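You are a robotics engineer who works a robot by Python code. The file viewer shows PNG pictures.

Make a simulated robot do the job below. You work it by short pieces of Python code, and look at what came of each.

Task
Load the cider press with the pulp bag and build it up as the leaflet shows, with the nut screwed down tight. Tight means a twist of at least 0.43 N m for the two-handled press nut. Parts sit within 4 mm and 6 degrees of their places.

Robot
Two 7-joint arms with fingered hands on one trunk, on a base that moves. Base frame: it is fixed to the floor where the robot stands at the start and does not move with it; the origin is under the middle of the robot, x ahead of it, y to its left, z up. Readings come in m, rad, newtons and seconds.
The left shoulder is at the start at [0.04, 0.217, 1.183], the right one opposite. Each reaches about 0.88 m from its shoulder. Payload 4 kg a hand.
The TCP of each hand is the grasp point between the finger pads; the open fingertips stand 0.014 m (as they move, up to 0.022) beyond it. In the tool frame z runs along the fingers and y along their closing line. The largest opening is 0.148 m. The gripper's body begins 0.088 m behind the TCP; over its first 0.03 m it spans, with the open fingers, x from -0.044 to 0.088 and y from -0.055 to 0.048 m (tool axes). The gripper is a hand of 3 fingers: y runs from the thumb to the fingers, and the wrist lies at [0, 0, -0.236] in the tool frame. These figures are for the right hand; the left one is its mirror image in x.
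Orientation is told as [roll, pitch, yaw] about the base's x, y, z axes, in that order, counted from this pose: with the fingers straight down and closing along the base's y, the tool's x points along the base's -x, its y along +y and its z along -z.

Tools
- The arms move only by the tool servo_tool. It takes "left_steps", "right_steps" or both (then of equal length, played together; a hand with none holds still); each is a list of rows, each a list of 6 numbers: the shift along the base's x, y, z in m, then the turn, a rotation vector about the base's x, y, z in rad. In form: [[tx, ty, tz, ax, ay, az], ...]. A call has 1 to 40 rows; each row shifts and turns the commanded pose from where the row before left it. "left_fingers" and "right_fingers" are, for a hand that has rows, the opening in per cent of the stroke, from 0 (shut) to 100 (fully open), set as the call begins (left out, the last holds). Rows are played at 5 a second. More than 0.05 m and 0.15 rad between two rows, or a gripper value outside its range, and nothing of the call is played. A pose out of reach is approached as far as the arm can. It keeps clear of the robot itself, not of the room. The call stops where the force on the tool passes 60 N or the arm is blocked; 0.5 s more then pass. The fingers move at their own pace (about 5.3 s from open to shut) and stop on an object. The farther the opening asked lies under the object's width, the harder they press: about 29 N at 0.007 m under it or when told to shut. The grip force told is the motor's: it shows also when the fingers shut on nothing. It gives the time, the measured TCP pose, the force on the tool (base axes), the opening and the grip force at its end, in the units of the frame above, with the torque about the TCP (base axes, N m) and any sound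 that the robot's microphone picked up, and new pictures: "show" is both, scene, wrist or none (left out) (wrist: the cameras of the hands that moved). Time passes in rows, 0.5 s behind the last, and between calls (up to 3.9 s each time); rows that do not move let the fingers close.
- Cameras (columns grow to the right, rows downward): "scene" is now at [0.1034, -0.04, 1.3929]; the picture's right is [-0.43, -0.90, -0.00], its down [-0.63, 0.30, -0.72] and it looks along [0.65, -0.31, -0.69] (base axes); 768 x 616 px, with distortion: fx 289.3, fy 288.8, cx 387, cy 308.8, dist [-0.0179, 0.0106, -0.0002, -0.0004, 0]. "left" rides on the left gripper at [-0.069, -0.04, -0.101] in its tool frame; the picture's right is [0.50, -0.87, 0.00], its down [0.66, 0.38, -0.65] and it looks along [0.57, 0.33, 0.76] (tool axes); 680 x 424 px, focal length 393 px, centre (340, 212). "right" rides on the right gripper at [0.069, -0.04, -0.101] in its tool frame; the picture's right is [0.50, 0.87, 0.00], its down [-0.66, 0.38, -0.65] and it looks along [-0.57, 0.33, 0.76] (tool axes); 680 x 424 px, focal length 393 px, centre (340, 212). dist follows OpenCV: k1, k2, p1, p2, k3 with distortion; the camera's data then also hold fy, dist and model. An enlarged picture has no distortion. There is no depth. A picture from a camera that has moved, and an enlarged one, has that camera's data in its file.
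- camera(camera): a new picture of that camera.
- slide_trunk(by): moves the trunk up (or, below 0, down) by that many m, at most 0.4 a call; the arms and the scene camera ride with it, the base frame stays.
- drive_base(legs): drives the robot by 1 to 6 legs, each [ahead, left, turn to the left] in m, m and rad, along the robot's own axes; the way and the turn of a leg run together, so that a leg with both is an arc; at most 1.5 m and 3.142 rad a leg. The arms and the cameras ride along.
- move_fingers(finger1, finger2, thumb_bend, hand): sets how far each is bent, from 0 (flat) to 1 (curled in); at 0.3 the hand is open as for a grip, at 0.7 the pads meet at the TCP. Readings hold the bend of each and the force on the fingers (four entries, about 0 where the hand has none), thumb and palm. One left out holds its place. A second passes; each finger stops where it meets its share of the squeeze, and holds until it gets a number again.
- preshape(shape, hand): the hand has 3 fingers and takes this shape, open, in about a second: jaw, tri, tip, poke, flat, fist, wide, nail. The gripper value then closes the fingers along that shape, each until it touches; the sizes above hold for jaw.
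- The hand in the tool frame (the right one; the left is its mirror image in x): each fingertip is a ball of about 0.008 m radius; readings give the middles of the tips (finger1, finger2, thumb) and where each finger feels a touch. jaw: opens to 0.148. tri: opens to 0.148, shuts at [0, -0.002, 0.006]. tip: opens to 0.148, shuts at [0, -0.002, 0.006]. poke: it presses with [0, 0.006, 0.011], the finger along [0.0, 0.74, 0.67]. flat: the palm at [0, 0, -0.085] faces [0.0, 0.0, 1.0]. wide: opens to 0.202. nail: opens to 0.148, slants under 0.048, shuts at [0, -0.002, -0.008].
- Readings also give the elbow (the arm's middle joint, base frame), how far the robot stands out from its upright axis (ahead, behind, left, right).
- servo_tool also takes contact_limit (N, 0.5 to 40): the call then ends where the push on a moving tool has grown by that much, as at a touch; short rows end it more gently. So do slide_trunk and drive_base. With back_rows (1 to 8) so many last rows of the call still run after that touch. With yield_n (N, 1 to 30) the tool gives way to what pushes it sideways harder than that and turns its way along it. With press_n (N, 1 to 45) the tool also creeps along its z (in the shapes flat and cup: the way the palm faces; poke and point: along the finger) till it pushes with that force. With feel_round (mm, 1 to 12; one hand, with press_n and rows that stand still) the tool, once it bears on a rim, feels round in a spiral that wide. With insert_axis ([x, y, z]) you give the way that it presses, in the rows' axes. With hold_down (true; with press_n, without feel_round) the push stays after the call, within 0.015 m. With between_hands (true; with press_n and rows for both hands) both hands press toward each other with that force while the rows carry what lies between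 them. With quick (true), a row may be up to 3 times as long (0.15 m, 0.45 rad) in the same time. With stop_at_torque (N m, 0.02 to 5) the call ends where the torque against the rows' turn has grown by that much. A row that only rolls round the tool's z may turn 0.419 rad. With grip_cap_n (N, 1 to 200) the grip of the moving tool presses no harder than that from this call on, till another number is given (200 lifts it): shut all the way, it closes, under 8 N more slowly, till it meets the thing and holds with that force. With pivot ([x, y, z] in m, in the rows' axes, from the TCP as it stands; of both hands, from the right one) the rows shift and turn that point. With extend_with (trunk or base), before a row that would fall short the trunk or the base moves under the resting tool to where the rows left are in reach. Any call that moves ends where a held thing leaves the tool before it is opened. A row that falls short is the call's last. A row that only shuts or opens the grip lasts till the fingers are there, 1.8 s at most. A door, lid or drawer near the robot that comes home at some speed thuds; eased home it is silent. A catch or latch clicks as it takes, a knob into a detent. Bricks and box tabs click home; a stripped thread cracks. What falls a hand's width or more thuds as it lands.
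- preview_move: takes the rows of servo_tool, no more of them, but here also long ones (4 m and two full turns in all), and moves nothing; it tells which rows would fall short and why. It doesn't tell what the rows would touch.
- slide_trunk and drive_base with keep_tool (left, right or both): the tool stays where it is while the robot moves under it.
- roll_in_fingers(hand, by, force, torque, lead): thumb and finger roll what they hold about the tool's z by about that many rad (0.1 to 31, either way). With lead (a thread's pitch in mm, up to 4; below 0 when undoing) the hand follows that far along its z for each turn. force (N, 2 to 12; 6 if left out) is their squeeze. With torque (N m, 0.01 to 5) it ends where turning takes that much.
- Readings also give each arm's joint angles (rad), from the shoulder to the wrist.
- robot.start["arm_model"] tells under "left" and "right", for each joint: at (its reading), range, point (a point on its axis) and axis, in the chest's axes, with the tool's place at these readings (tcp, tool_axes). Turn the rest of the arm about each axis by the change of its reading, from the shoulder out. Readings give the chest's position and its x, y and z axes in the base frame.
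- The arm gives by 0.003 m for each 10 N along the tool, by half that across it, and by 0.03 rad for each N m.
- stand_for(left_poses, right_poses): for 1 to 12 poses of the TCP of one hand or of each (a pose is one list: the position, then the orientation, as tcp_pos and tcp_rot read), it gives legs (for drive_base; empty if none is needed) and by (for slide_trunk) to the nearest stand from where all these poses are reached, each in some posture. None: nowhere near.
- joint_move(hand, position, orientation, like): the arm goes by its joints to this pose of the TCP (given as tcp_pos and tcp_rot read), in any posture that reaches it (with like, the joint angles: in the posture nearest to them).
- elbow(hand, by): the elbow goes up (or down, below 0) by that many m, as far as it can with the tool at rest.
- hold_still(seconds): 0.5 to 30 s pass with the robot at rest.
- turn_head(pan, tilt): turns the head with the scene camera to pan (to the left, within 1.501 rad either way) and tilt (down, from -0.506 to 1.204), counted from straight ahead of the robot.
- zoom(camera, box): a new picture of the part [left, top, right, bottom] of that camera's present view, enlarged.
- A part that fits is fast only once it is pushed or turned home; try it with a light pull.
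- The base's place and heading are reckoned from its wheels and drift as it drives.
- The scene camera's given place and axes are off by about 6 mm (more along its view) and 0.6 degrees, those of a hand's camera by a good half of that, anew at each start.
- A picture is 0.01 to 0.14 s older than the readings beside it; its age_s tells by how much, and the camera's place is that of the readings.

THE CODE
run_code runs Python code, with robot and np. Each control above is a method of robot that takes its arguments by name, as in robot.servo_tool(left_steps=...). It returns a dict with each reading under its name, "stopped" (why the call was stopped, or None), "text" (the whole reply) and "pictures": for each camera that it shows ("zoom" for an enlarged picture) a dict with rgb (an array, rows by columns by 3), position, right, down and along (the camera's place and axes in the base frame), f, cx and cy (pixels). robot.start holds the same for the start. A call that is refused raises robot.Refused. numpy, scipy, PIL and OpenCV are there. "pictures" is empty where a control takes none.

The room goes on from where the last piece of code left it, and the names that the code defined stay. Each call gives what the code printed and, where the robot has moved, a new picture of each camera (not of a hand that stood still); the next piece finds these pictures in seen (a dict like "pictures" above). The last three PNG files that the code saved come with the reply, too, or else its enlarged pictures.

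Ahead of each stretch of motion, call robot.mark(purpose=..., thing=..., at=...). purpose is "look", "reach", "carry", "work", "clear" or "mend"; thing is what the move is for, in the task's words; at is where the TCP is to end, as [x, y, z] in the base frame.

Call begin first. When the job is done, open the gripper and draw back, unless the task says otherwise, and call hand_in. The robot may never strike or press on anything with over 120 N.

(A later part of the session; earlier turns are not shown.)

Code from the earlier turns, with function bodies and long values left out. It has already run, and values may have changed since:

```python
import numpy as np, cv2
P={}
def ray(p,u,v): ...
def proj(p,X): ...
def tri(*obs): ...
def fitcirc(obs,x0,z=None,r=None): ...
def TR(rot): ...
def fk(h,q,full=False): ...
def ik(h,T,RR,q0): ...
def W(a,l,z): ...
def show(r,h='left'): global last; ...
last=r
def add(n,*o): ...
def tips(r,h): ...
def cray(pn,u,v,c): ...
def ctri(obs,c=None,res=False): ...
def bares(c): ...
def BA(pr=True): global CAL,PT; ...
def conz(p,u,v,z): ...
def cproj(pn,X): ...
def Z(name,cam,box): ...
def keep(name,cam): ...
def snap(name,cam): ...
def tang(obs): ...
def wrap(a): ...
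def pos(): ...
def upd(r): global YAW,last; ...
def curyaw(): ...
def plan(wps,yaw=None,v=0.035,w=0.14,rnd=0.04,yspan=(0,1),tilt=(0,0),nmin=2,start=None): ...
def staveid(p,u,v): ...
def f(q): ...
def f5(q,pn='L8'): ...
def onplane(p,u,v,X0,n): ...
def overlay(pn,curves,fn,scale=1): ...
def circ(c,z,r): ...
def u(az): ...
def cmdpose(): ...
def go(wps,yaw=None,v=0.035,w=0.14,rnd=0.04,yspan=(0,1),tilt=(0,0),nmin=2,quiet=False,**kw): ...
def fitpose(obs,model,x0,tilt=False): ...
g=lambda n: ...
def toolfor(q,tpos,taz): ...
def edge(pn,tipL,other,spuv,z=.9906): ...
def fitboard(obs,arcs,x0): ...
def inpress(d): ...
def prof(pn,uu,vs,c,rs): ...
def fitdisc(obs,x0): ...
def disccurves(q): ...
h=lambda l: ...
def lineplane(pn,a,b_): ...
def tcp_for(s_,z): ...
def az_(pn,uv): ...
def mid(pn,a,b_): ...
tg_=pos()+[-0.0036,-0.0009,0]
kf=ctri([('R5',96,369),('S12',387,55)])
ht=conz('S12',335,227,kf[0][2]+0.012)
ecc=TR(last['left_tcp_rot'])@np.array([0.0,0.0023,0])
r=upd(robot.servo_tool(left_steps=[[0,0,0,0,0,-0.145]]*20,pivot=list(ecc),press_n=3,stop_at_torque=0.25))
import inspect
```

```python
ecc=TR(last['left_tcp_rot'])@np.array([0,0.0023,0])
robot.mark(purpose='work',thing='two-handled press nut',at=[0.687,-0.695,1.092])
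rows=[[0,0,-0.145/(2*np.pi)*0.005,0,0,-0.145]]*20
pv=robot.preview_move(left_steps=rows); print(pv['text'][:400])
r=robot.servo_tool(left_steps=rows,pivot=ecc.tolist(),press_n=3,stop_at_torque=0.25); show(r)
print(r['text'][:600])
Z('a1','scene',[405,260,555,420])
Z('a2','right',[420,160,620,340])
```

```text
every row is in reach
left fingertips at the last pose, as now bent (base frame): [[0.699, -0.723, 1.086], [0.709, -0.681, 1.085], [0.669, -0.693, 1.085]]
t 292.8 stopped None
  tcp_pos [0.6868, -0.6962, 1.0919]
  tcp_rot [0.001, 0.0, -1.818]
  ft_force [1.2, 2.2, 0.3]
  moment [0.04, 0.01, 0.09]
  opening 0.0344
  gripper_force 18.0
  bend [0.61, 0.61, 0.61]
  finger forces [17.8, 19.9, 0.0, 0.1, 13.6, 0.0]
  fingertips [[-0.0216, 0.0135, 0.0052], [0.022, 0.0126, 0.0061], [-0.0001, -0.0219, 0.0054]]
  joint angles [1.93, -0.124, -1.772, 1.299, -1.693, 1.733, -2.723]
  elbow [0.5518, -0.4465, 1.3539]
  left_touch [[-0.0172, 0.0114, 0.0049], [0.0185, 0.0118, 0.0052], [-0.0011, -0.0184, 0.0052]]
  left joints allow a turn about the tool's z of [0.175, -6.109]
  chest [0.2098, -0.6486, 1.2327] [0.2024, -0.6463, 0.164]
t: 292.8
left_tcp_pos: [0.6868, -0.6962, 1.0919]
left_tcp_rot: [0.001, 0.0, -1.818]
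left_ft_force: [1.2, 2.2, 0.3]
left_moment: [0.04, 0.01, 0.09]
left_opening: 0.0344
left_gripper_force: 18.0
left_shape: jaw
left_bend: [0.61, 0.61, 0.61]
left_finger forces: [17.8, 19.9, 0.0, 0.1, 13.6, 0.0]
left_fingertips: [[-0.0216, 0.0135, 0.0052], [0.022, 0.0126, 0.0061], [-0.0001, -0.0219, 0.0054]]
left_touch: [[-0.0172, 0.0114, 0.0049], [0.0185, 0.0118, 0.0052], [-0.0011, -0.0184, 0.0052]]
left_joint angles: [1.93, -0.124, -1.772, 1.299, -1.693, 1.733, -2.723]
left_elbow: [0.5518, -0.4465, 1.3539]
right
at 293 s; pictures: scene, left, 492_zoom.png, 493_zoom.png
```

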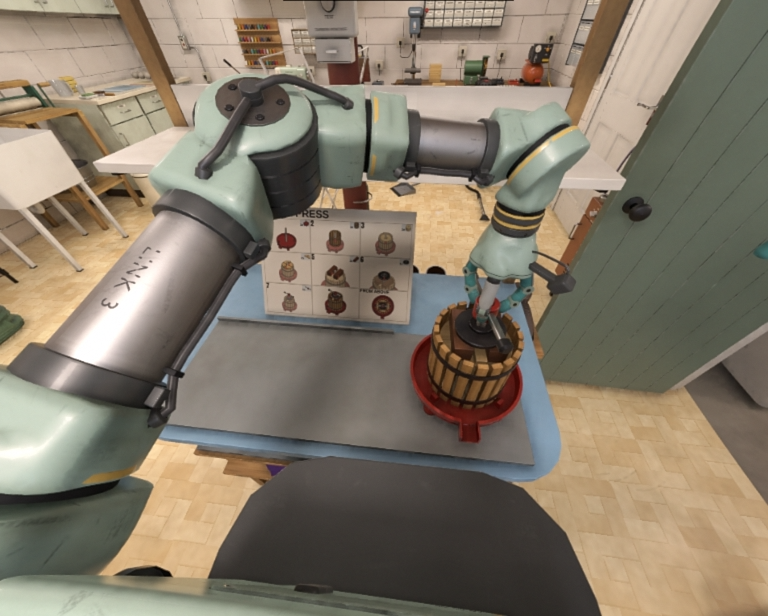

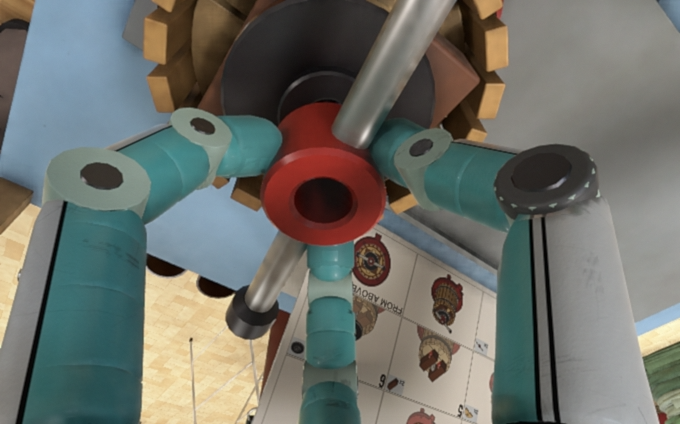

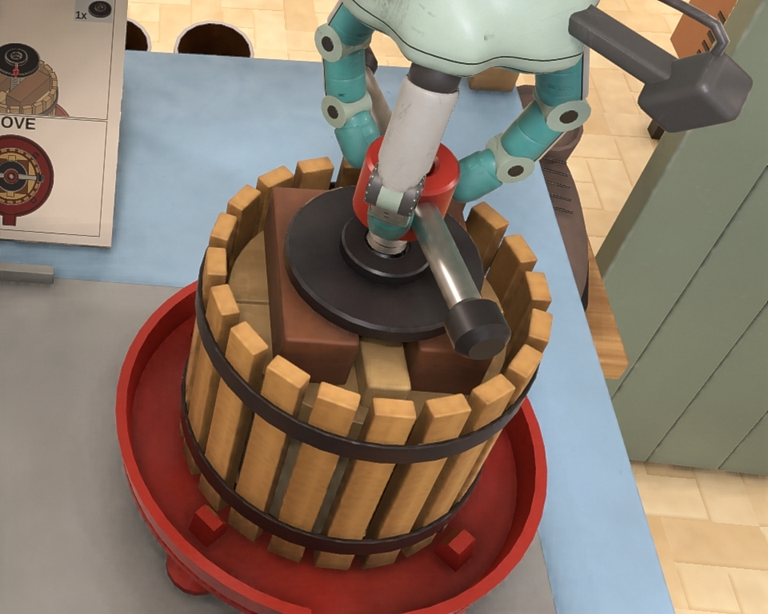

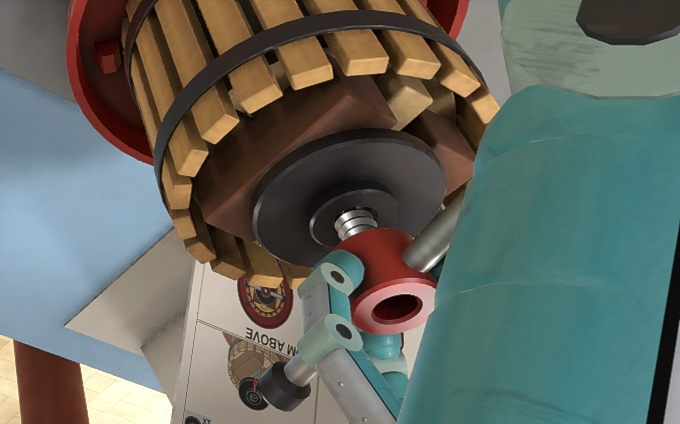

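```python
keep('nutL1','left')
robot.mark(purpose='work',thing='two-handled press nut',at=[0.687,-0.696,1.094])
r=robot.servo_tool(left_steps=[[0,0,0.0012,0,0,0]]*2+[[0]*6]*2,contact_limit=8); show(r)
```

```text
t 294.2 stopped None
  tcp_pos [0.6868, -0.6962, 1.0924]
  tcp_rot [-0.003, 0.0, -1.817]
  ft_force [1.7, 2.1, -5.5]
  moment [0.09, 0.02, 0.06]
  opening 0.0342
  gripper_force 18.1
  bend [0.61, 0.61, 0.62]
  finger forces [17.7, 19.6, 0.0, 0.0, 12.8, 0.1]
  fingertips [[-0.0216, 0.0135, 0.0052], [0.022, 0.0126, 0.0061], [-0.0003, -0.0231, 0.0062]]
  joint angles [1.932, -0.124, -1.772, 1.3, -1.691, 1.735, -2.723]
  elbow [0.5518, -0.4465, 1.3539]
  left_mean force [1.28, 2.18, -5.63]
  left_touch [[-0.0166, 0.0124, 0.0045], [0.0187, 0.0116, 0.0059], [-0.0008, -0.018, 0.0068]]
  right_mean force [0.21, 0.2, -0.05]
  left joints allow a turn about the tool's z of [0.175, -6.109]
  chest [0.2114, -0.6493, 1.2318] [0.2024, -0.6463, 0.164]
at 294 s; pictures: scene
```

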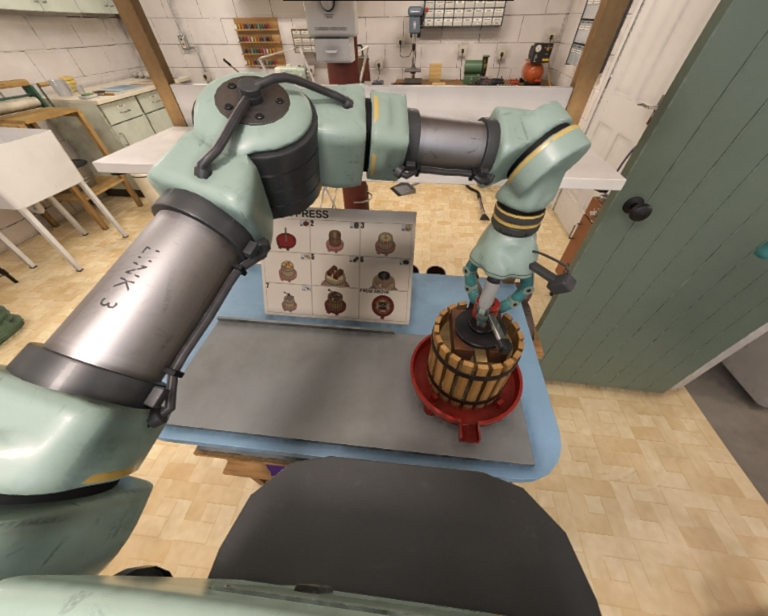

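```python
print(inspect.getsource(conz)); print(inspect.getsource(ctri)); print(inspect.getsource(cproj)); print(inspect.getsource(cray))
Z('lf1','scene',[340,170,540,340]); snap('rr','right'); snap('ll','left')
from PIL import Image
Image.fromarray(P['rr']['rgb']).save('rr.png'); Image.fromarray(P['lf1']['rgb']).save('lf1.png')
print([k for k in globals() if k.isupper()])
```

```text
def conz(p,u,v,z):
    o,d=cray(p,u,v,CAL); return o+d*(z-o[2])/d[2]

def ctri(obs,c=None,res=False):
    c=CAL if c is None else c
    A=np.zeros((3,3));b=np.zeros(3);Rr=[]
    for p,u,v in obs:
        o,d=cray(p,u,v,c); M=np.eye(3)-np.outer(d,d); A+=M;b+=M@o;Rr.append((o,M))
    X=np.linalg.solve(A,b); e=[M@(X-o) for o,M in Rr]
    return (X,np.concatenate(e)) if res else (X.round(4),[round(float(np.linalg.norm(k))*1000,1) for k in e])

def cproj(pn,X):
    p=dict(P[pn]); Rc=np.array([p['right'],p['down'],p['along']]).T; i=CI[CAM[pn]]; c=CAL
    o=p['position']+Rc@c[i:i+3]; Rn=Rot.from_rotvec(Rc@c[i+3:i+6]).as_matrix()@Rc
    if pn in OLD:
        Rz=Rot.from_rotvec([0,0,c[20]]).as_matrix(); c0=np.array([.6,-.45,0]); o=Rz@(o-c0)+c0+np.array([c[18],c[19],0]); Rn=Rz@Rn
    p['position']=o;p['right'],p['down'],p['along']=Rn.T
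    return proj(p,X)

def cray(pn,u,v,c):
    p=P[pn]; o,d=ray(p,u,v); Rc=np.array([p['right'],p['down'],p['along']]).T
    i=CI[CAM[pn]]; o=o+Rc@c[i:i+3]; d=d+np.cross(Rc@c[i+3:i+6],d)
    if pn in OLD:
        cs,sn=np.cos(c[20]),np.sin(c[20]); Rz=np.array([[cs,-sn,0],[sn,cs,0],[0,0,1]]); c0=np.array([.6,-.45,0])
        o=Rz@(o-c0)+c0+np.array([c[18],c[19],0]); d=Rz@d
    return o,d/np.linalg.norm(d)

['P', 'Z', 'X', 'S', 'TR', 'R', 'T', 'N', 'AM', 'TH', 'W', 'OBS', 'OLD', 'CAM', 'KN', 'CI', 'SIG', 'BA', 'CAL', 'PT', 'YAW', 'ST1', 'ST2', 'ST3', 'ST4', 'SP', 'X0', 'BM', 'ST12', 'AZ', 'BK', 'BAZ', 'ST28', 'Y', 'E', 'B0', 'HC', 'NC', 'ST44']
at 294 s; pictures: rr.png, lf1.png
```

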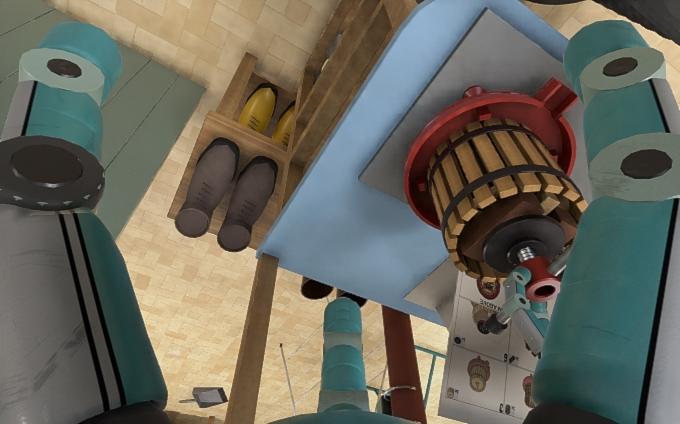

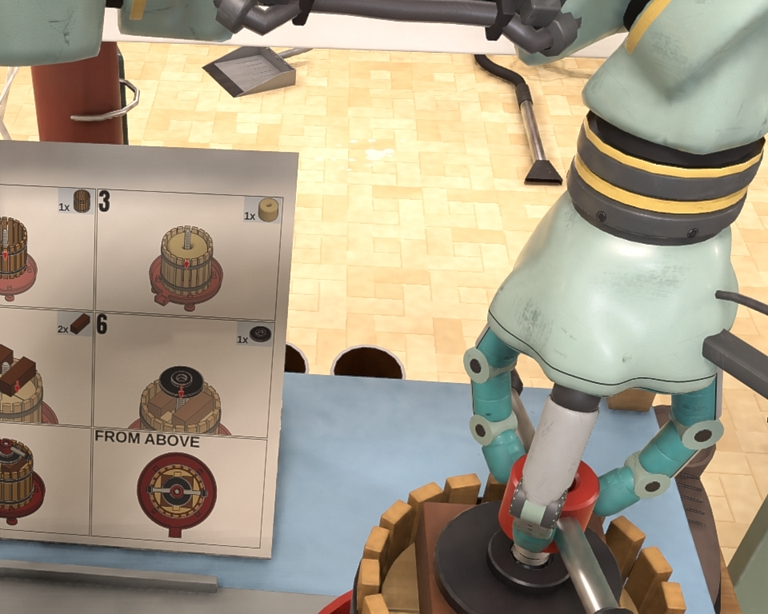

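```python
print(ctri([('lf1',298,153),('rr',438,415)]))
for z in (0.86,0.88,0.9): print(conz('lf1',272,557,z))
print(robot.start.keys())
```

```text
(array([ 0.9944, -0.5168,  1.0789]), [0.0, 0.0])
[ 0.81045387 -0.54765518  0.86      ]
[ 0.79349089 -0.55046394  0.88      ]
[ 0.77652791 -0.5532727   0.9       ]
dict_keys(['stopped', 'text', 't', 'left_tcp_pos', 'left_tcp_rot', 'left_ft_force', 'left_moment', 'left_opening', 'left_gripper_force', 'left_shape', 'left_bend', 'left_finger forces', 'left_fingertips', 'left_joint angles', 'left_elbow', 'right_tcp_pos', 'right_tcp_rot', 'right_ft_force', 'right_moment', 'right_opening', 'right_gripper_force', 'right_shape', 'right_bend', 'right_finger forces', 'right_fingertips', 'right_joint angles', 'right_elbow', 'trunk travel left (down, up)', 'robot x, y, heading', 'stands out', 'chest position', 'chest axes', 'head pan, tilt', 'pictures', 'arm_model'])
at 294 s; pictures: none, as the robot has not moved
```

```python
robot.mark(purpose='reach',thing='handle of the press nut',at=[0.687,-0.696,1.094])
r=robot.move_fingers(finger1=0.03,finger2=0.03,thumb_bend=0.36,hand='left'); show(r)
Z('a1','scene',[395,230,595,420])
Z('a2','right',[420,200,620,380])
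```

```text
t 295.7 stopped None
  tcp_pos [0.6865, -0.6968, 1.0942]
  tcp_rot [-0.001, -0.003, -1.825]
  ft_force [1.0, -0.3, -0.5]
  moment [-0.04, 0.01, -0.01]
  opening 0.1155
  gripper_force 0.1
  bend [0.33, 0.33, 0.36]
  finger forces [0.1, 0.0, 0.0, 0.1, 0.1, 0.1]
  fingertips [[-0.0665, 0.0381, 0.0047], [0.0663, 0.038, 0.0059], [0.0, -0.0735, 0.0061]]
  joint angles [1.932, -0.126, -1.77, 1.293, -1.689, 1.735, -2.731]
  elbow [0.5532, -0.4461, 1.3537]
  left_mean force [0.31, 0.54, -1.12]
  right_mean force [-0.29, -0.18, 0.13]
  chest [0.2098, -0.649, 1.2325] [0.2024, -0.6463, 0.164]
at 296 s; pictures: scene, left, 501_zoom.png, 502_zoom.png
```

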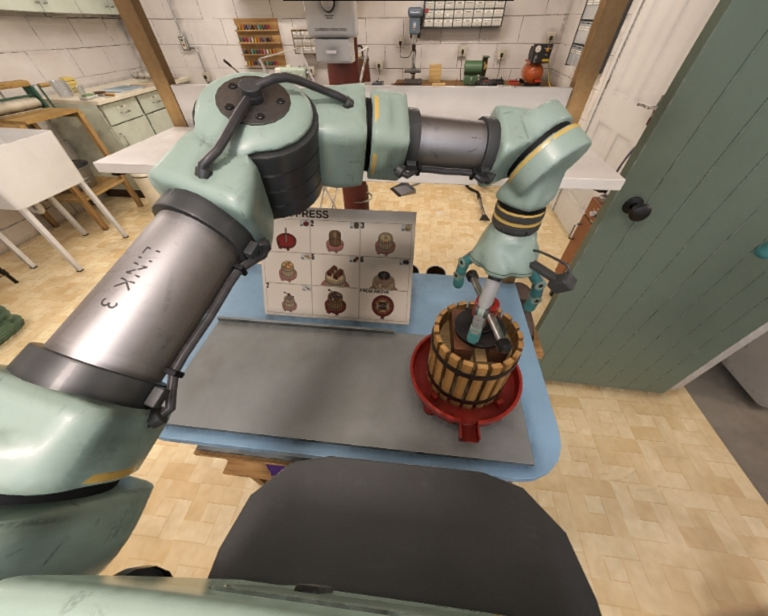

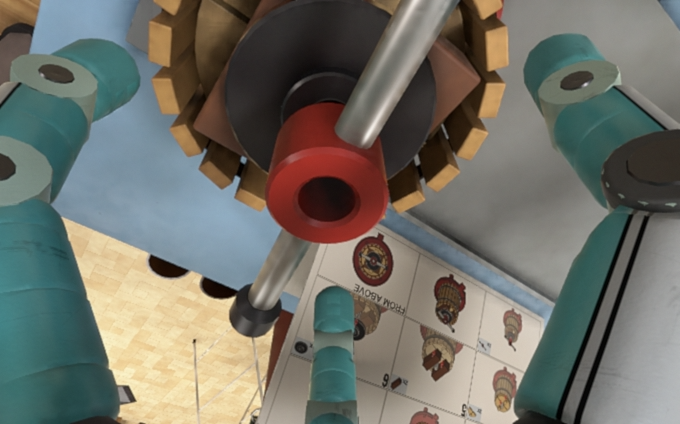

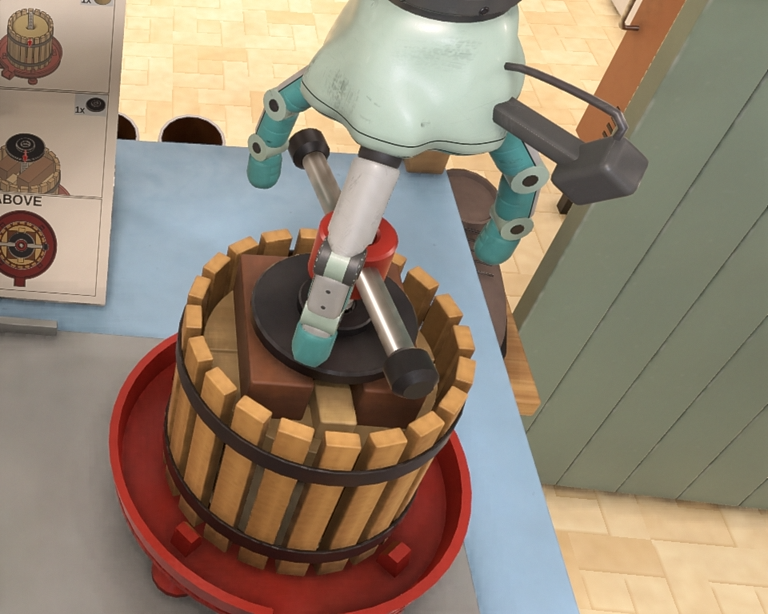

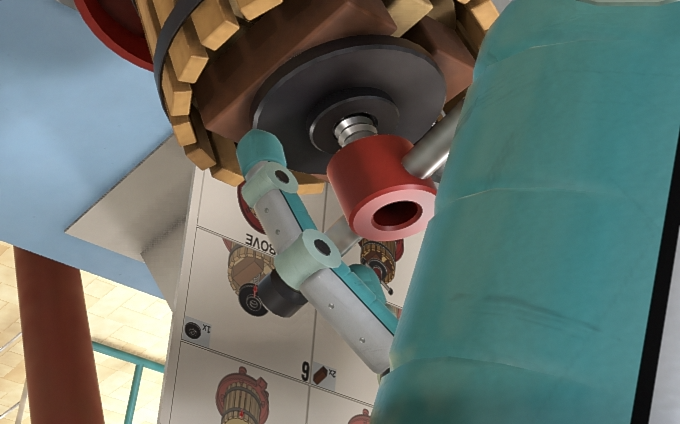

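```python
r=robot.camera(camera='left'); print(r.keys()); print(r['text'][:1500])
pv=robot.preview_move(left_steps=[[0]*6]); print(pv['text'])
```

```text
dict_keys(['stopped', 'text', 'taken', 'pictures'])
taken
every row is in reach
left fingertips at the last pose, as now bent (base frame): [[0.707, -0.77, 1.089], [0.739, -0.642, 1.087], [0.615, -0.679, 1.087]]
at 296 s; pictures: scene
```

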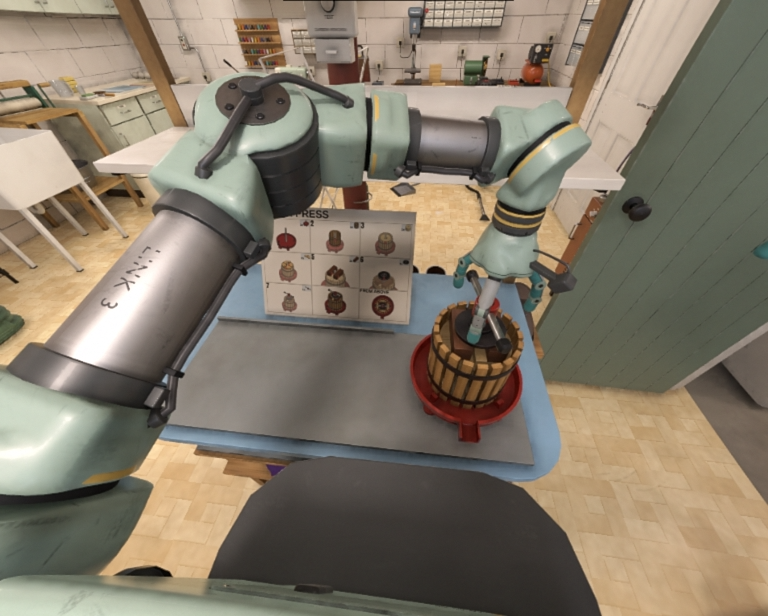

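```python
r=robot.move_fingers(finger1=0.03,finger2=0.03,hand='left'); show(r)
Z('a1','scene',[395,230,595,420])
Z('a2','right',[420,200,620,380])
```

```text
t 297.1 stopped None
  tcp_pos [0.6866, -0.6967, 1.0941]
  tcp_rot [-0.002, -0.002, -1.819]
  ft_force [0.1, 0.5, -0.1]
  moment [-0.03, -0.01, -0.01]
  opening 0.1436
  gripper_force 0.0
  bend [0.03, 0.03, 0.32]
  finger forces [0.0, 0.0, 0.0, 0.1, 0.1, 0.0]
  fingertips [[-0.0965, 0.056, -0.0131], [0.0959, 0.0564, -0.0126], [0.0004, -0.0684, 0.0051]]
  joint angles [1.932, -0.126, -1.77, 1.293, -1.689, 1.735, -2.731]
  elbow [0.5532, -0.4461, 1.3537]
  left_mean force [0.05, 0.12, -0.07]
  right_mean force [-0.01, 0.14, 0.06]
  chest [0.2099, -0.6489, 1.2325] [0.2024, -0.6463, 0.164]
at 297 s; pictures: scene, left, 508_zoom.png, 509_zoom.png
```

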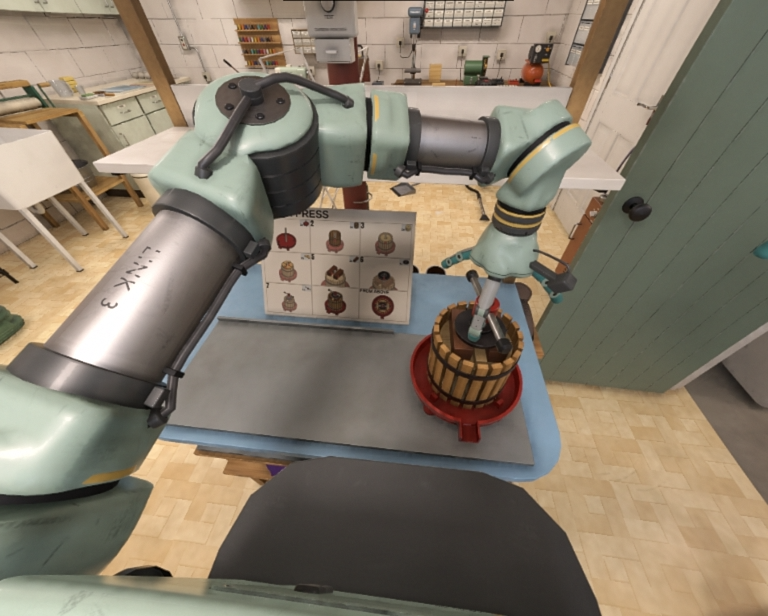

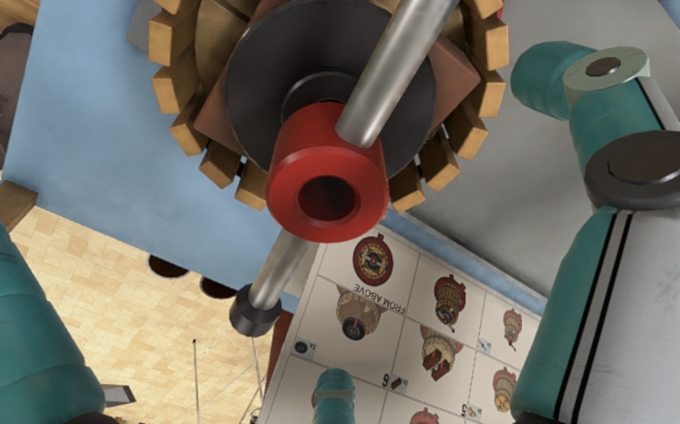

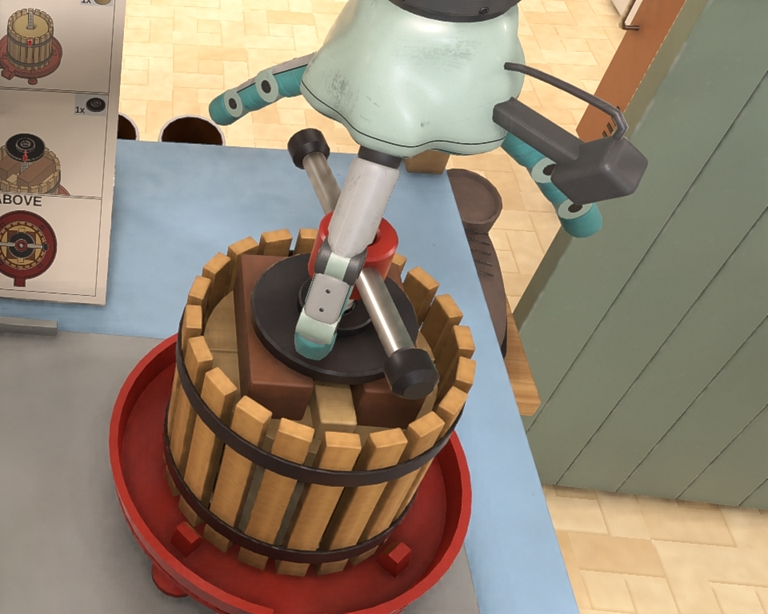

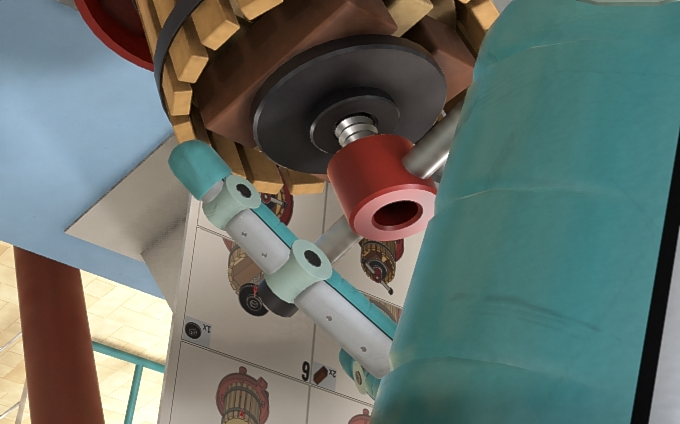

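```python
keep('l2','left')
print('far knob',ctri([('a1',308,147),('l2',255,310),('a2',283,291)]))
print('hub top',ctri([('a2',396,214),('l2',327,198)]))
print('near knob',conz('a1',410,372,1.0865),'far',conz('a1',308,147,1.0865))
print(tips(last,'left'), cmdpose())
Z('f1','scene',[405,385,495,450]); Z('f2','right',[440,65,540,130]); Z('f3','scene',[265,215,315,260])
```

```text
far knob (array([ 0.7682, -0.6685,  1.0819]), [2.5, 3.1, 0.7])
hub top (array([ 0.6885, -0.6975,  1.0922]), [3.4, 3.4])
near knob [ 0.61273973 -0.7252713   1.0865    ] far [ 0.76631581 -0.66849971  1.0865    ]
[[ 0.71720913 -0.80398096  1.10728095]
 [ 0.76486113 -0.61757637  1.10639535]
 [ 0.62038217 -0.67951605  1.08913602]] [ 0.68578252 -0.69700887  1.09349589]
at 297 s; pictures: scene, 512_zoom.png, 513_zoom.png, 514_zoom.png
```

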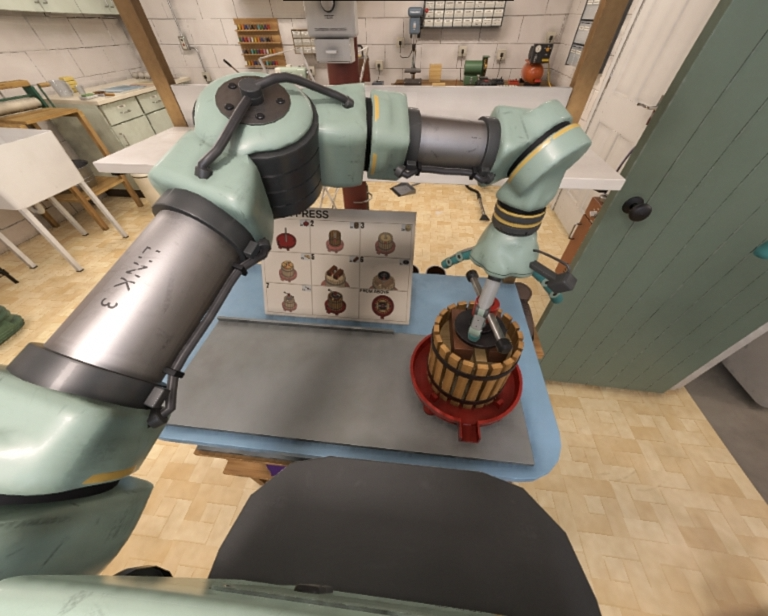

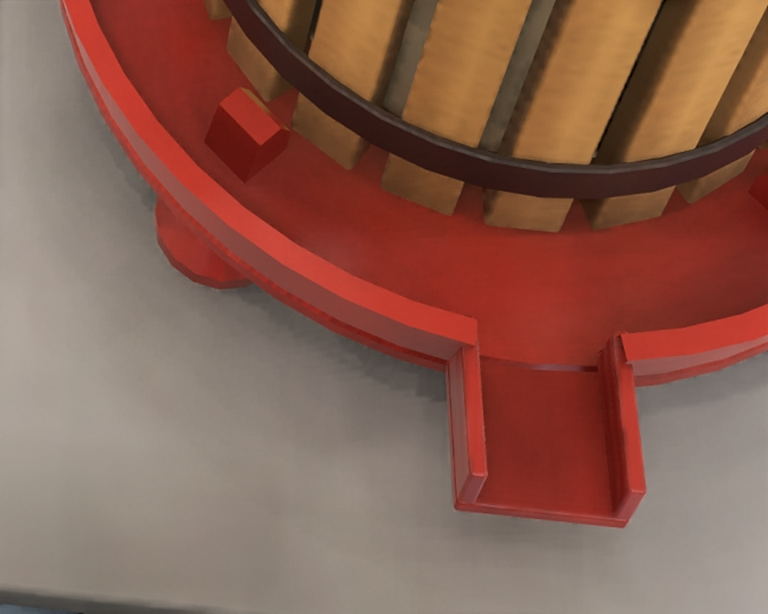

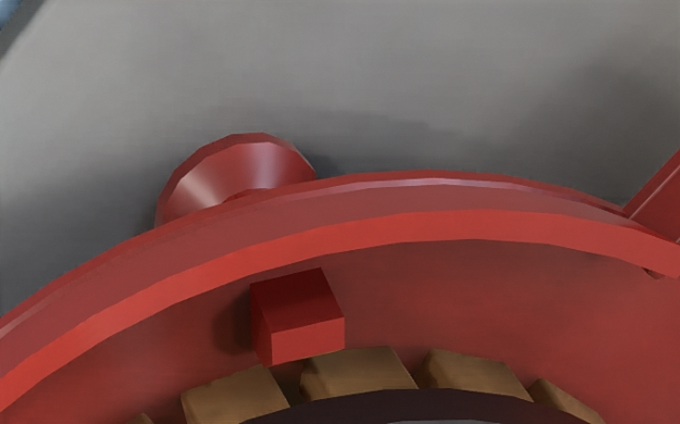

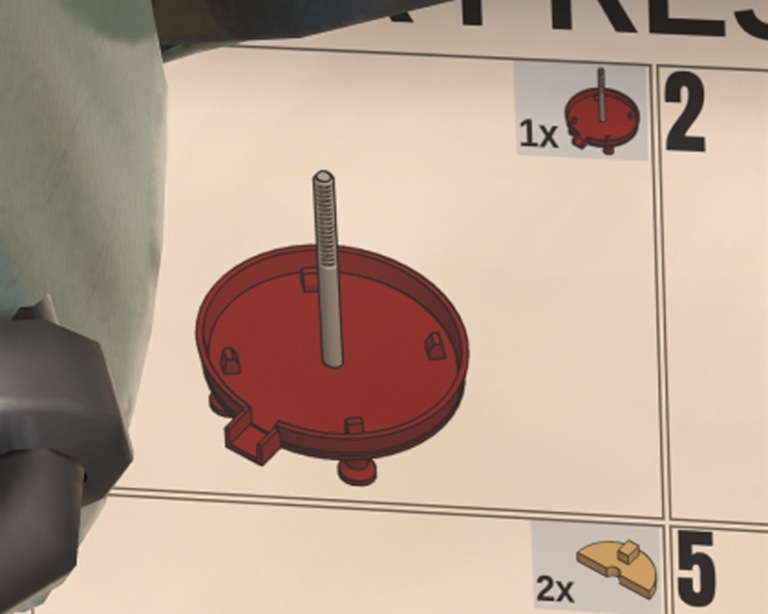

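```python
SX=np.array([0.6886,-0.6965,0])
def crank(dth,n,yaw1=None,r1=0.048,dz=0,nr=6,ease=2.5,ny=None,pitch_from=0,verbose=True,rod0=None):
    ft=np.array(last['left_fingertips']); y0=curyaw(); y1=y0 if yaw1 is None else yaw1
    c0=cmdpose(); t0=c0+TR([0,0,y0])@ft[2]; d=t0-SX; r0=np.hypot(*d[:2]); th0=np.degrees(np.arctan2(d[1],d[0]))
    k=np.arange(n)+.5; vel=np.minimum(1,np.minimum(k,n-k)/ease); s=np.r_[0,np.cumsum(vel)]/vel.sum()
    ny=ny or n; k=np.arange(ny)+.5; vel=np.minimum(1,np.minimum(k,ny-k)/2.5); sy=np.r_[0,np.cumsum(vel)/vel.sum(),np.ones(n-ny)]
    a=np.clip(np.arange(n+1)/nr,0,1); a=a*a*(3-2*a)
    th=th0-dth*s; rr=r0+(r1-r0)*a; z=t0[2]+dz*a-np.maximum(0,dth*s-pitch_from)/360*0.005; yw=y0+(y1-y0)*sy
    Tt=np.array([SX+r_*u(t_)+[0,0,z_] for r_,t_,z_ in zip(rr,th,z)])
    C=np.array([t-TR([0,0,y])@ft[2] for t,y in zip(Tt,yw)])
    rows=np.c_[np.diff(C,axis=0),np.zeros((n,2)),np.diff(yw)]
    if verbose:
        cl=[];cam=[]
        for c,y,t_,z_,r_ in zip(C,yw,th,z,rr):
            ra=t_-np.degrees(np.arcsin(0.015/r_)); 
            if rod0 is not None: ra=min(ra,rod0)
            F=c+ft[:2]@TR([0,0,y]).T
            cl.append(min(np.linalg.norm((f-(SX+sg*0.083*u(ra)))[:2]) for f in F for sg in(1,-1)))
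            cam.append(c+TR([0,0,y])@[-0.095,-0.055,-0.101])
        print('th0',round(th0,1),'r0',round(r0,4),'z',z[[0,-1]].round(4),'max step',np.linalg.norm(rows[:,:3],axis=1).max().round(4),np.abs(rows[:,5]).max().round(3))
        print('finger-knob min',np.min(cl).round(4),'at',np.argmin(cl),'TCP x max',C[:,0].max().round(3),'cam x max',np.max(np.array(cam)[:,0]).round(3),'end',C[-1].round(4))
    return rows.tolist(),C[-1]
rows,end=crank(166+360+30,34,yaw1=np.radians(62),dz=-0.0085,nr=7,ny=26,pitch_from=128,rod0=20)
print(robot.preview_move(left_steps=rows)['text'])
```

```text
th0 166.4 r0 0.071 z [1.0884 1.074 ] max step 0.0269 0.123
finger-knob min 0.0279 at 30 TCP x max 0.783 cam x max 0.823 end [ 0.6701 -0.6877  1.0791]
every row is in reach
left fingertips at the last pose, as now bent (base frame): [[0.667, -0.577, 1.093], [0.576, -0.746, 1.093], [0.732, -0.72, 1.075]]
at 297 s; pictures: scene
```

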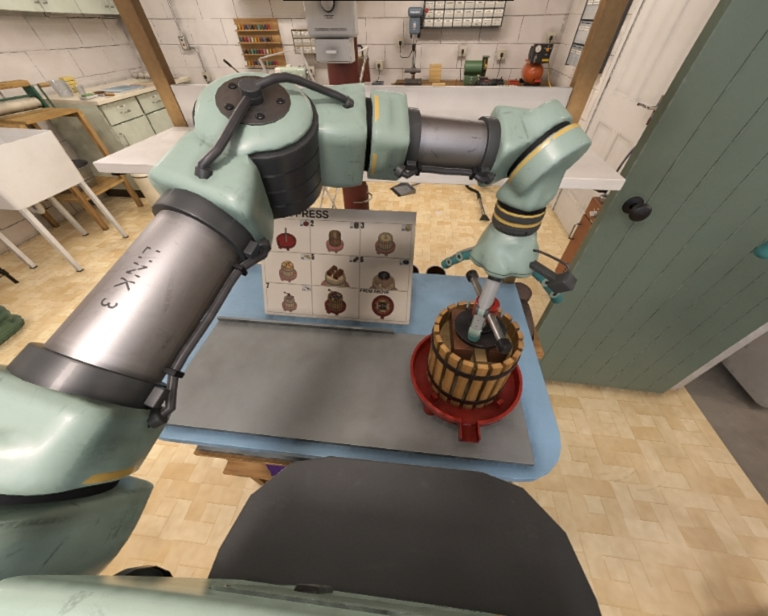

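```python
rows,end=crank(166+60,24,yaw1=np.radians(62),dz=-0.0085,nr=9,pitch_from=128,rod0=20)
pv=robot.preview_move(left_steps=rows); print(pv['text'])
robot.mark(purpose='work',thing='two-handled press nut',at=end.round(3).tolist())
r=robot.servo_tool(left_steps=rows); show(r)
t=tips(last,'left')[2]-SX; print(np.hypot(*t[:2]),np.degrees(np.arctan2(t[1],t[0])),t[2])
Z('a1','scene',[395,230,595,420])
Z('a2','right',[420,200,620,380])
```

```text
th0 166.4 r0 0.071 z [1.0884 1.0785] max step 0.0207 0.134
finger-knob min 0.0285 at 23 TCP x max 0.743 cam x max 0.828 end [ 0.6527 -0.7054  1.0836]
every row is in reach
left fingertips at the last pose, as now bent (base frame): [[0.649, -0.594, 1.097], [0.559, -0.764, 1.097], [0.714, -0.738, 1.079]]
t 302.6 stopped None
  tcp_pos [0.6533, -0.7056, 1.0843]
  tcp_rot [0.008, -0.006, 1.081]
  ft_force [1.8, -0.3, -1.3]
  moment [0.01, 0.03, 0.01]
  opening 0.13
  gripper_force 1.2
  bend [0.03, 0.03, 0.34]
  finger forces [0.0, 0.0, 0.0, 0.0, 1.6, 0.0]
  fingertips [[-0.0965, 0.056, -0.0131], [0.097, 0.0556, -0.0134], [0.0002, -0.0522, 0.0029]]
  joint angles [1.841, -0.105, -1.634, 1.438, -1.878, 1.847, 0.293]
  elbow [0.5624, -0.4392, 1.3281]
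  left_touch [None, None, [0.0034, -0.0462, 0.0014]]
  left joints allow a turn about the tool's z of [3.316, -3.142]
  chest [0.2109, -0.6506, 1.233] [0.2024, -0.6463, 0.164]
0.03544428591305261 -72.50371865329356 1.0809813569759612
at 303 s; pictures: scene, left, 522_zoom.png, 523_zoom.png
```

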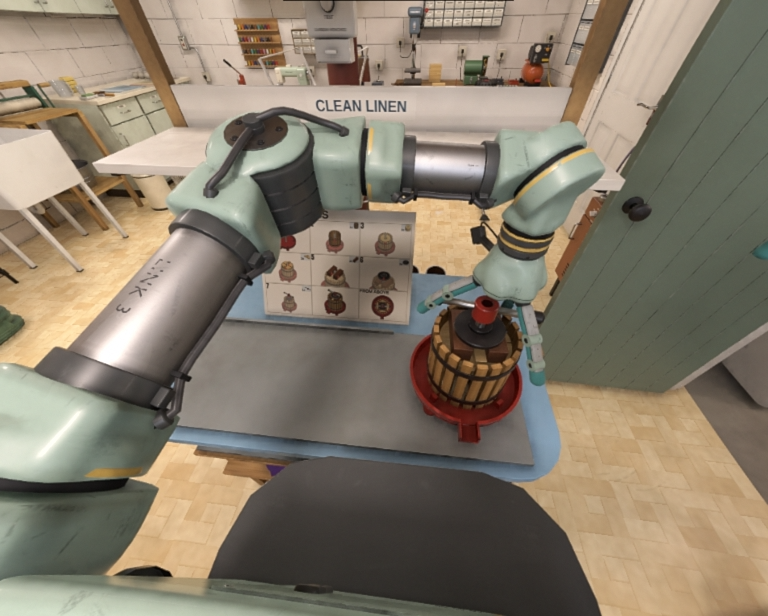

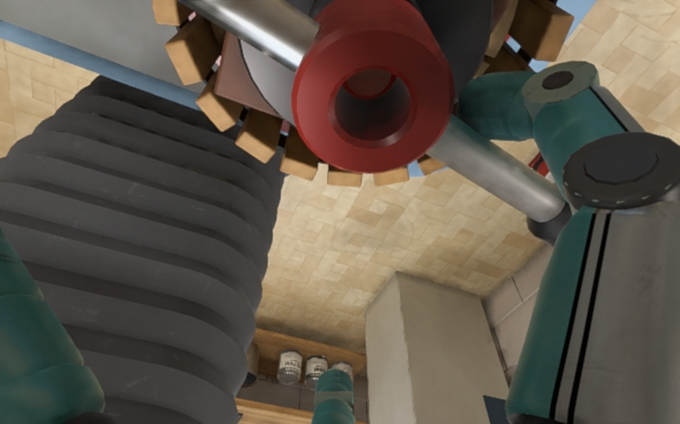

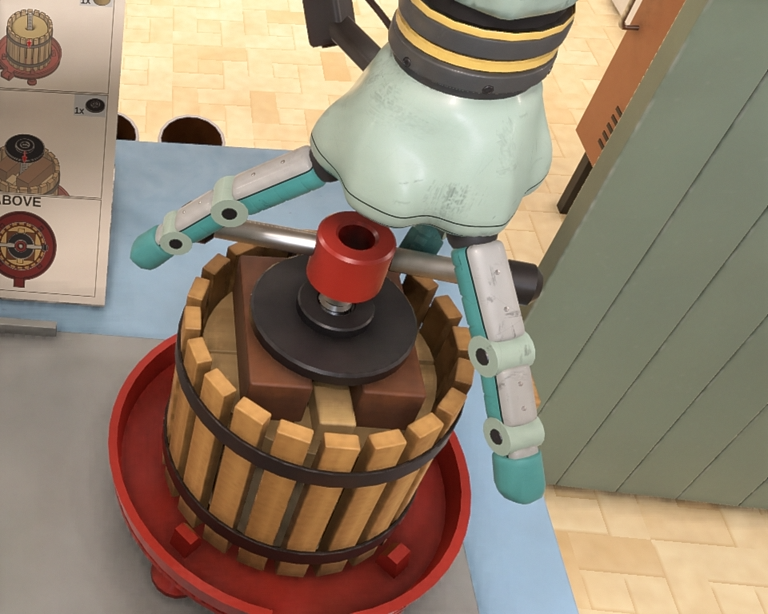

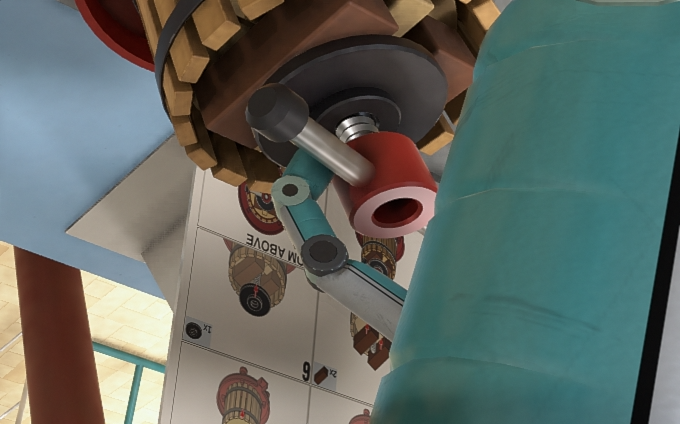

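```python
print(r['text'][-700:])
r=robot.move_fingers(finger1=0.03,finger2=0.03,thumb_bend=0.31,hand='left'); show(r)
t=tips(last,'left')[2]-SX; print(np.hypot(*t[:2]),np.degrees(np.arctan2(t[1],t[0])),t[2])
Z('a2','right',[420,200,620,380])
```

```text
ing: 0.148
right_gripper_force: 0.1
right_shape: jaw
right_bend: [0.3, 0.3, 0.3]
right_finger forces: [0.0, 0.0, 0.0, 0.0, 0.0, 0.0]
right_fingertips: [[0.0714, 0.0413, 0.0064], [-0.0707, 0.0412, 0.0065], [0.0001, -0.0824, 0.0068]]
right_joint angles: [-0.087, 2.169, 0.363, 1.778, -1.618, 2.04, 1.265]
right_elbow: [0.3692, -1.1354, 1.4466]
left joints allow a turn about the tool's z of: [3.316, -3.142]
trunk travel left (down, up): [-0.403, 0.102]
robot x, y, heading: [0.2024, -0.6463, 0.164]
stands out: [0.536, 0.276, 0.276, 0.594]
chest position: [0.2109, -0.6506, 1.233]
chest axes: [[0.9869, 0.1611, -0.0042], [-0.1611, 0.9869, 0.0027], [0.0046, -0.002, 1.0]]
head pan, tilt: [0.099, 0.799]
t 303.6 stopped None
  tcp_pos [0.6524, -0.7049, 1.0842]
  tcp_rot [0.007, -0.006, 1.081]
  ft_force [-0.3, -0.3, 0.3]
  moment [-0.03, -0.03, 0.0]
  opening 0.1496
  gripper_force 0.0
  bend [0.03, 0.03, 0.22]
  finger forces [0.0, 0.0, 0.1, 0.0, 0.0, 0.0]
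  fingertips [[-0.0965, 0.056, -0.0131], [0.097, 0.0556, -0.0134], [0.0002, -0.0765, 0.0056]]
  joint angles [1.841, -0.105, -1.634, 1.438, -1.878, 1.847, 0.29]
  elbow [0.5624, -0.4392, 1.3281]
  left_mean force [-0.07, 0.13, 0.0]
  right_mean force [0.08, 0.08, -0.2]
  chest [0.21, -0.6494, 1.2331] [0.2024, -0.6462, 0.164]
0.05435502410728829 -54.9793828205499 1.0780635520159996
at 304 s; pictures: scene, left, 526_zoom.png
```

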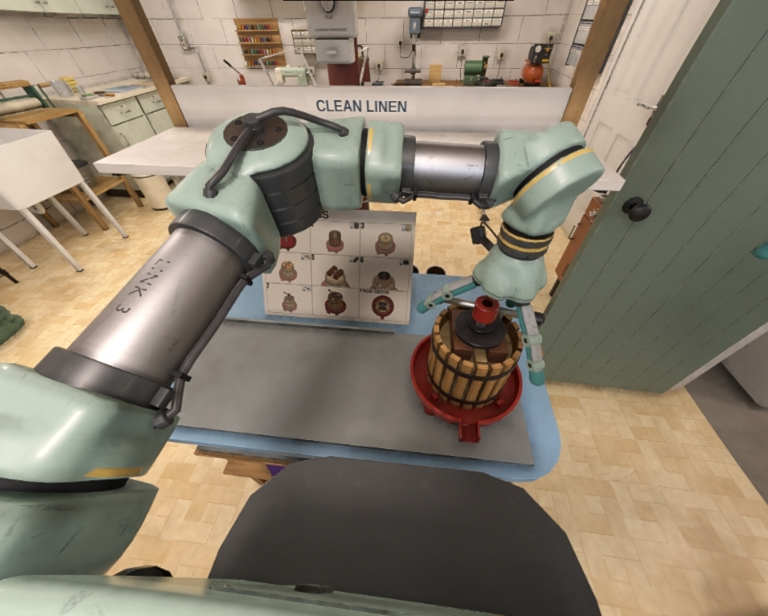

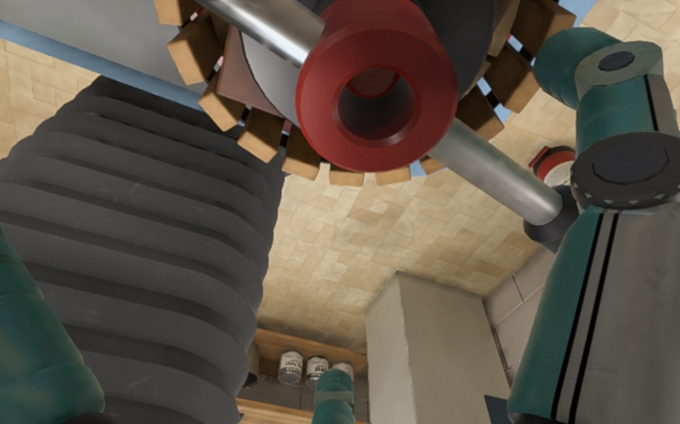

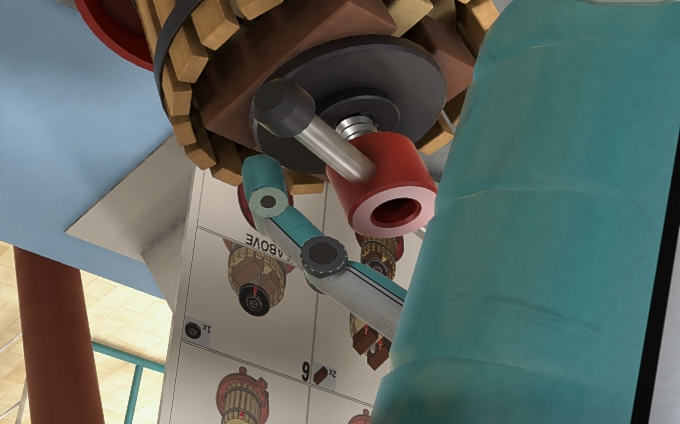

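```python
r=robot.hold_still(seconds=1.0); show(r)
```

```text
t 304.6 stopped None
  tcp_pos [0.6526, -0.7049, 1.0842]
  tcp_rot [0.007, -0.006, 1.081]
  ft_force [0.4, -0.5, 0.1]
  moment [-0.01, -0.01, 0.01]
  opening 0.1514
  gripper_force 0.0
  bend [0.03, 0.03, 0.16]
  finger forces [0.0, 0.0, 0.0, 0.0, 0.0, 0.0]
  fingertips [[-0.0965, 0.056, -0.0131], [0.097, 0.0556, -0.0134], [-0.0001, -0.0784, 0.0062]]
  joint angles [1.841, -0.105, -1.634, 1.438, -1.878, 1.847, 0.29]
  elbow [0.5624, -0.4392, 1.3281]
  left_mean force [-0.03, -0.28, 0.04]
  right_mean force [0.29, -0.11, 0.24]
  chest [0.2101, -0.6494, 1.2331] [0.2024, -0.6463, 0.164]
at 305 s; pictures: scene
```

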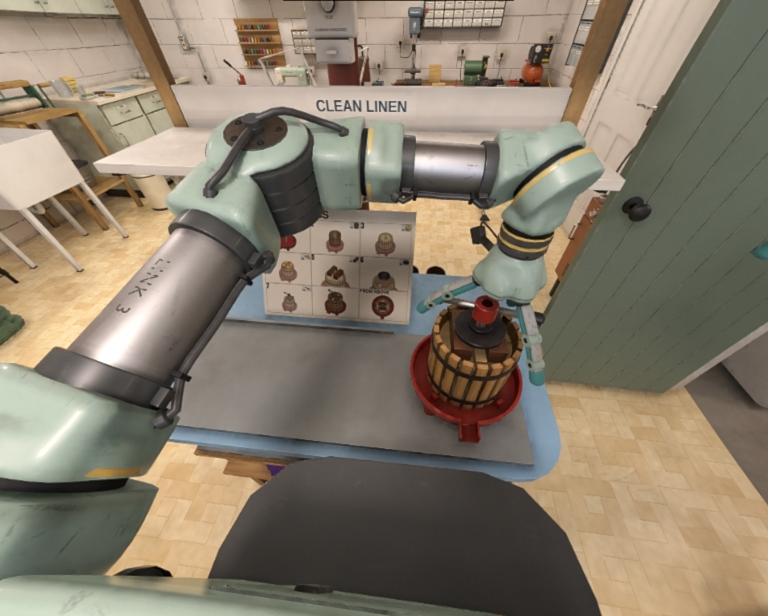

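```python
r=robot.hold_still(seconds=0.6); upd(r); print(r['left_bend'],r['left_fingertips'][2])
def th():
    t=tips(last,'left')[2]-SX; return round(float(np.hypot(*t[:2])),4),round(float(np.degrees(np.arctan2(t[1],t[0]))),1),round(float(t[2]),4)
if abs(r['left_fingertips'][2][1]+0.0784)<0.0012:
    rows,end=crank(365,24,dz=0.0005,nr=5,pitch_from=20)
    print(robot.preview_move(left_steps=rows)['text'])
    robot.mark(purpose='work',thing='two-handled press nut',at=end.round(3).tolist())
    r=robot.servo_tool(left_steps=rows); show(r); print(th())
    Z('a1','scene',[425,270,555,375])
    Z('a2','right',[460,220,600,330])
```

```text
[0.03, 0.03, 0.12] [0.0001, -0.0813, 0.0058]
at 305 s; pictures: scene
```

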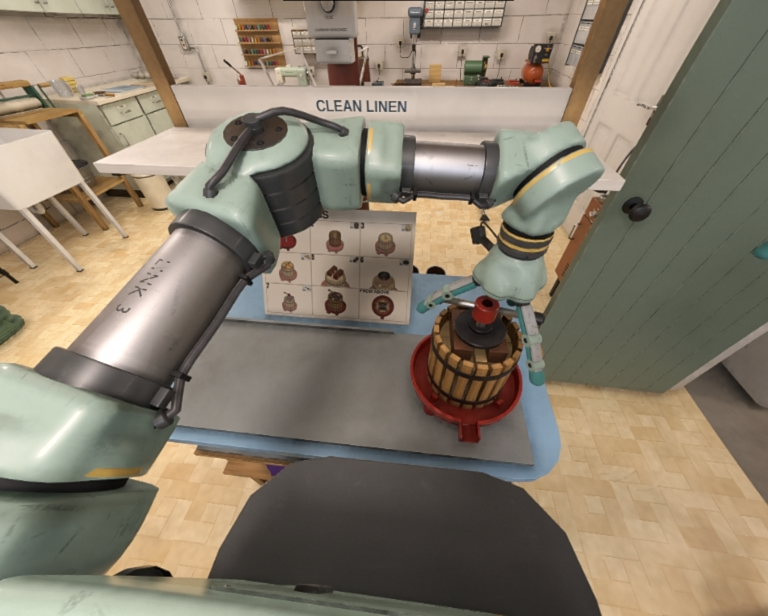

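```python
prev=last['left_fingertips'][2][1]
for i in range(4):
    r=robot.hold_still(seconds=1.0); upd(r); print(r['t'],r['left_bend'],r['left_fingertips'],r['left_opening'],r['left_finger forces'])
    if abs(r['left_fingertips'][2][1]-prev)<0.0008: break
    prev=r['left_fingertips'][2][1]
Z('a2','right',[420,200,620,380])
```

```text
306.2 [0.03, 0.03, 0.13] [[-0.0965, 0.056, -0.0131], [0.097, 0.0556, -0.0134], [-0.0003, -0.0821, 0.0049]] 0.1539 [0.0, 0.1, 0.1, 0.1, 0.0, 0.0]
307.2 [0.03, 0.03, 0.13] [[-0.0965, 0.056, -0.0131], [0.097, 0.0556, -0.0134], [-0.0003, -0.0821, 0.0049]] 0.1539 [0.1, 0.1, 0.1, 0.1, 0.0, 0.1]
at 307 s; pictures: scene, 534_zoom.png
```

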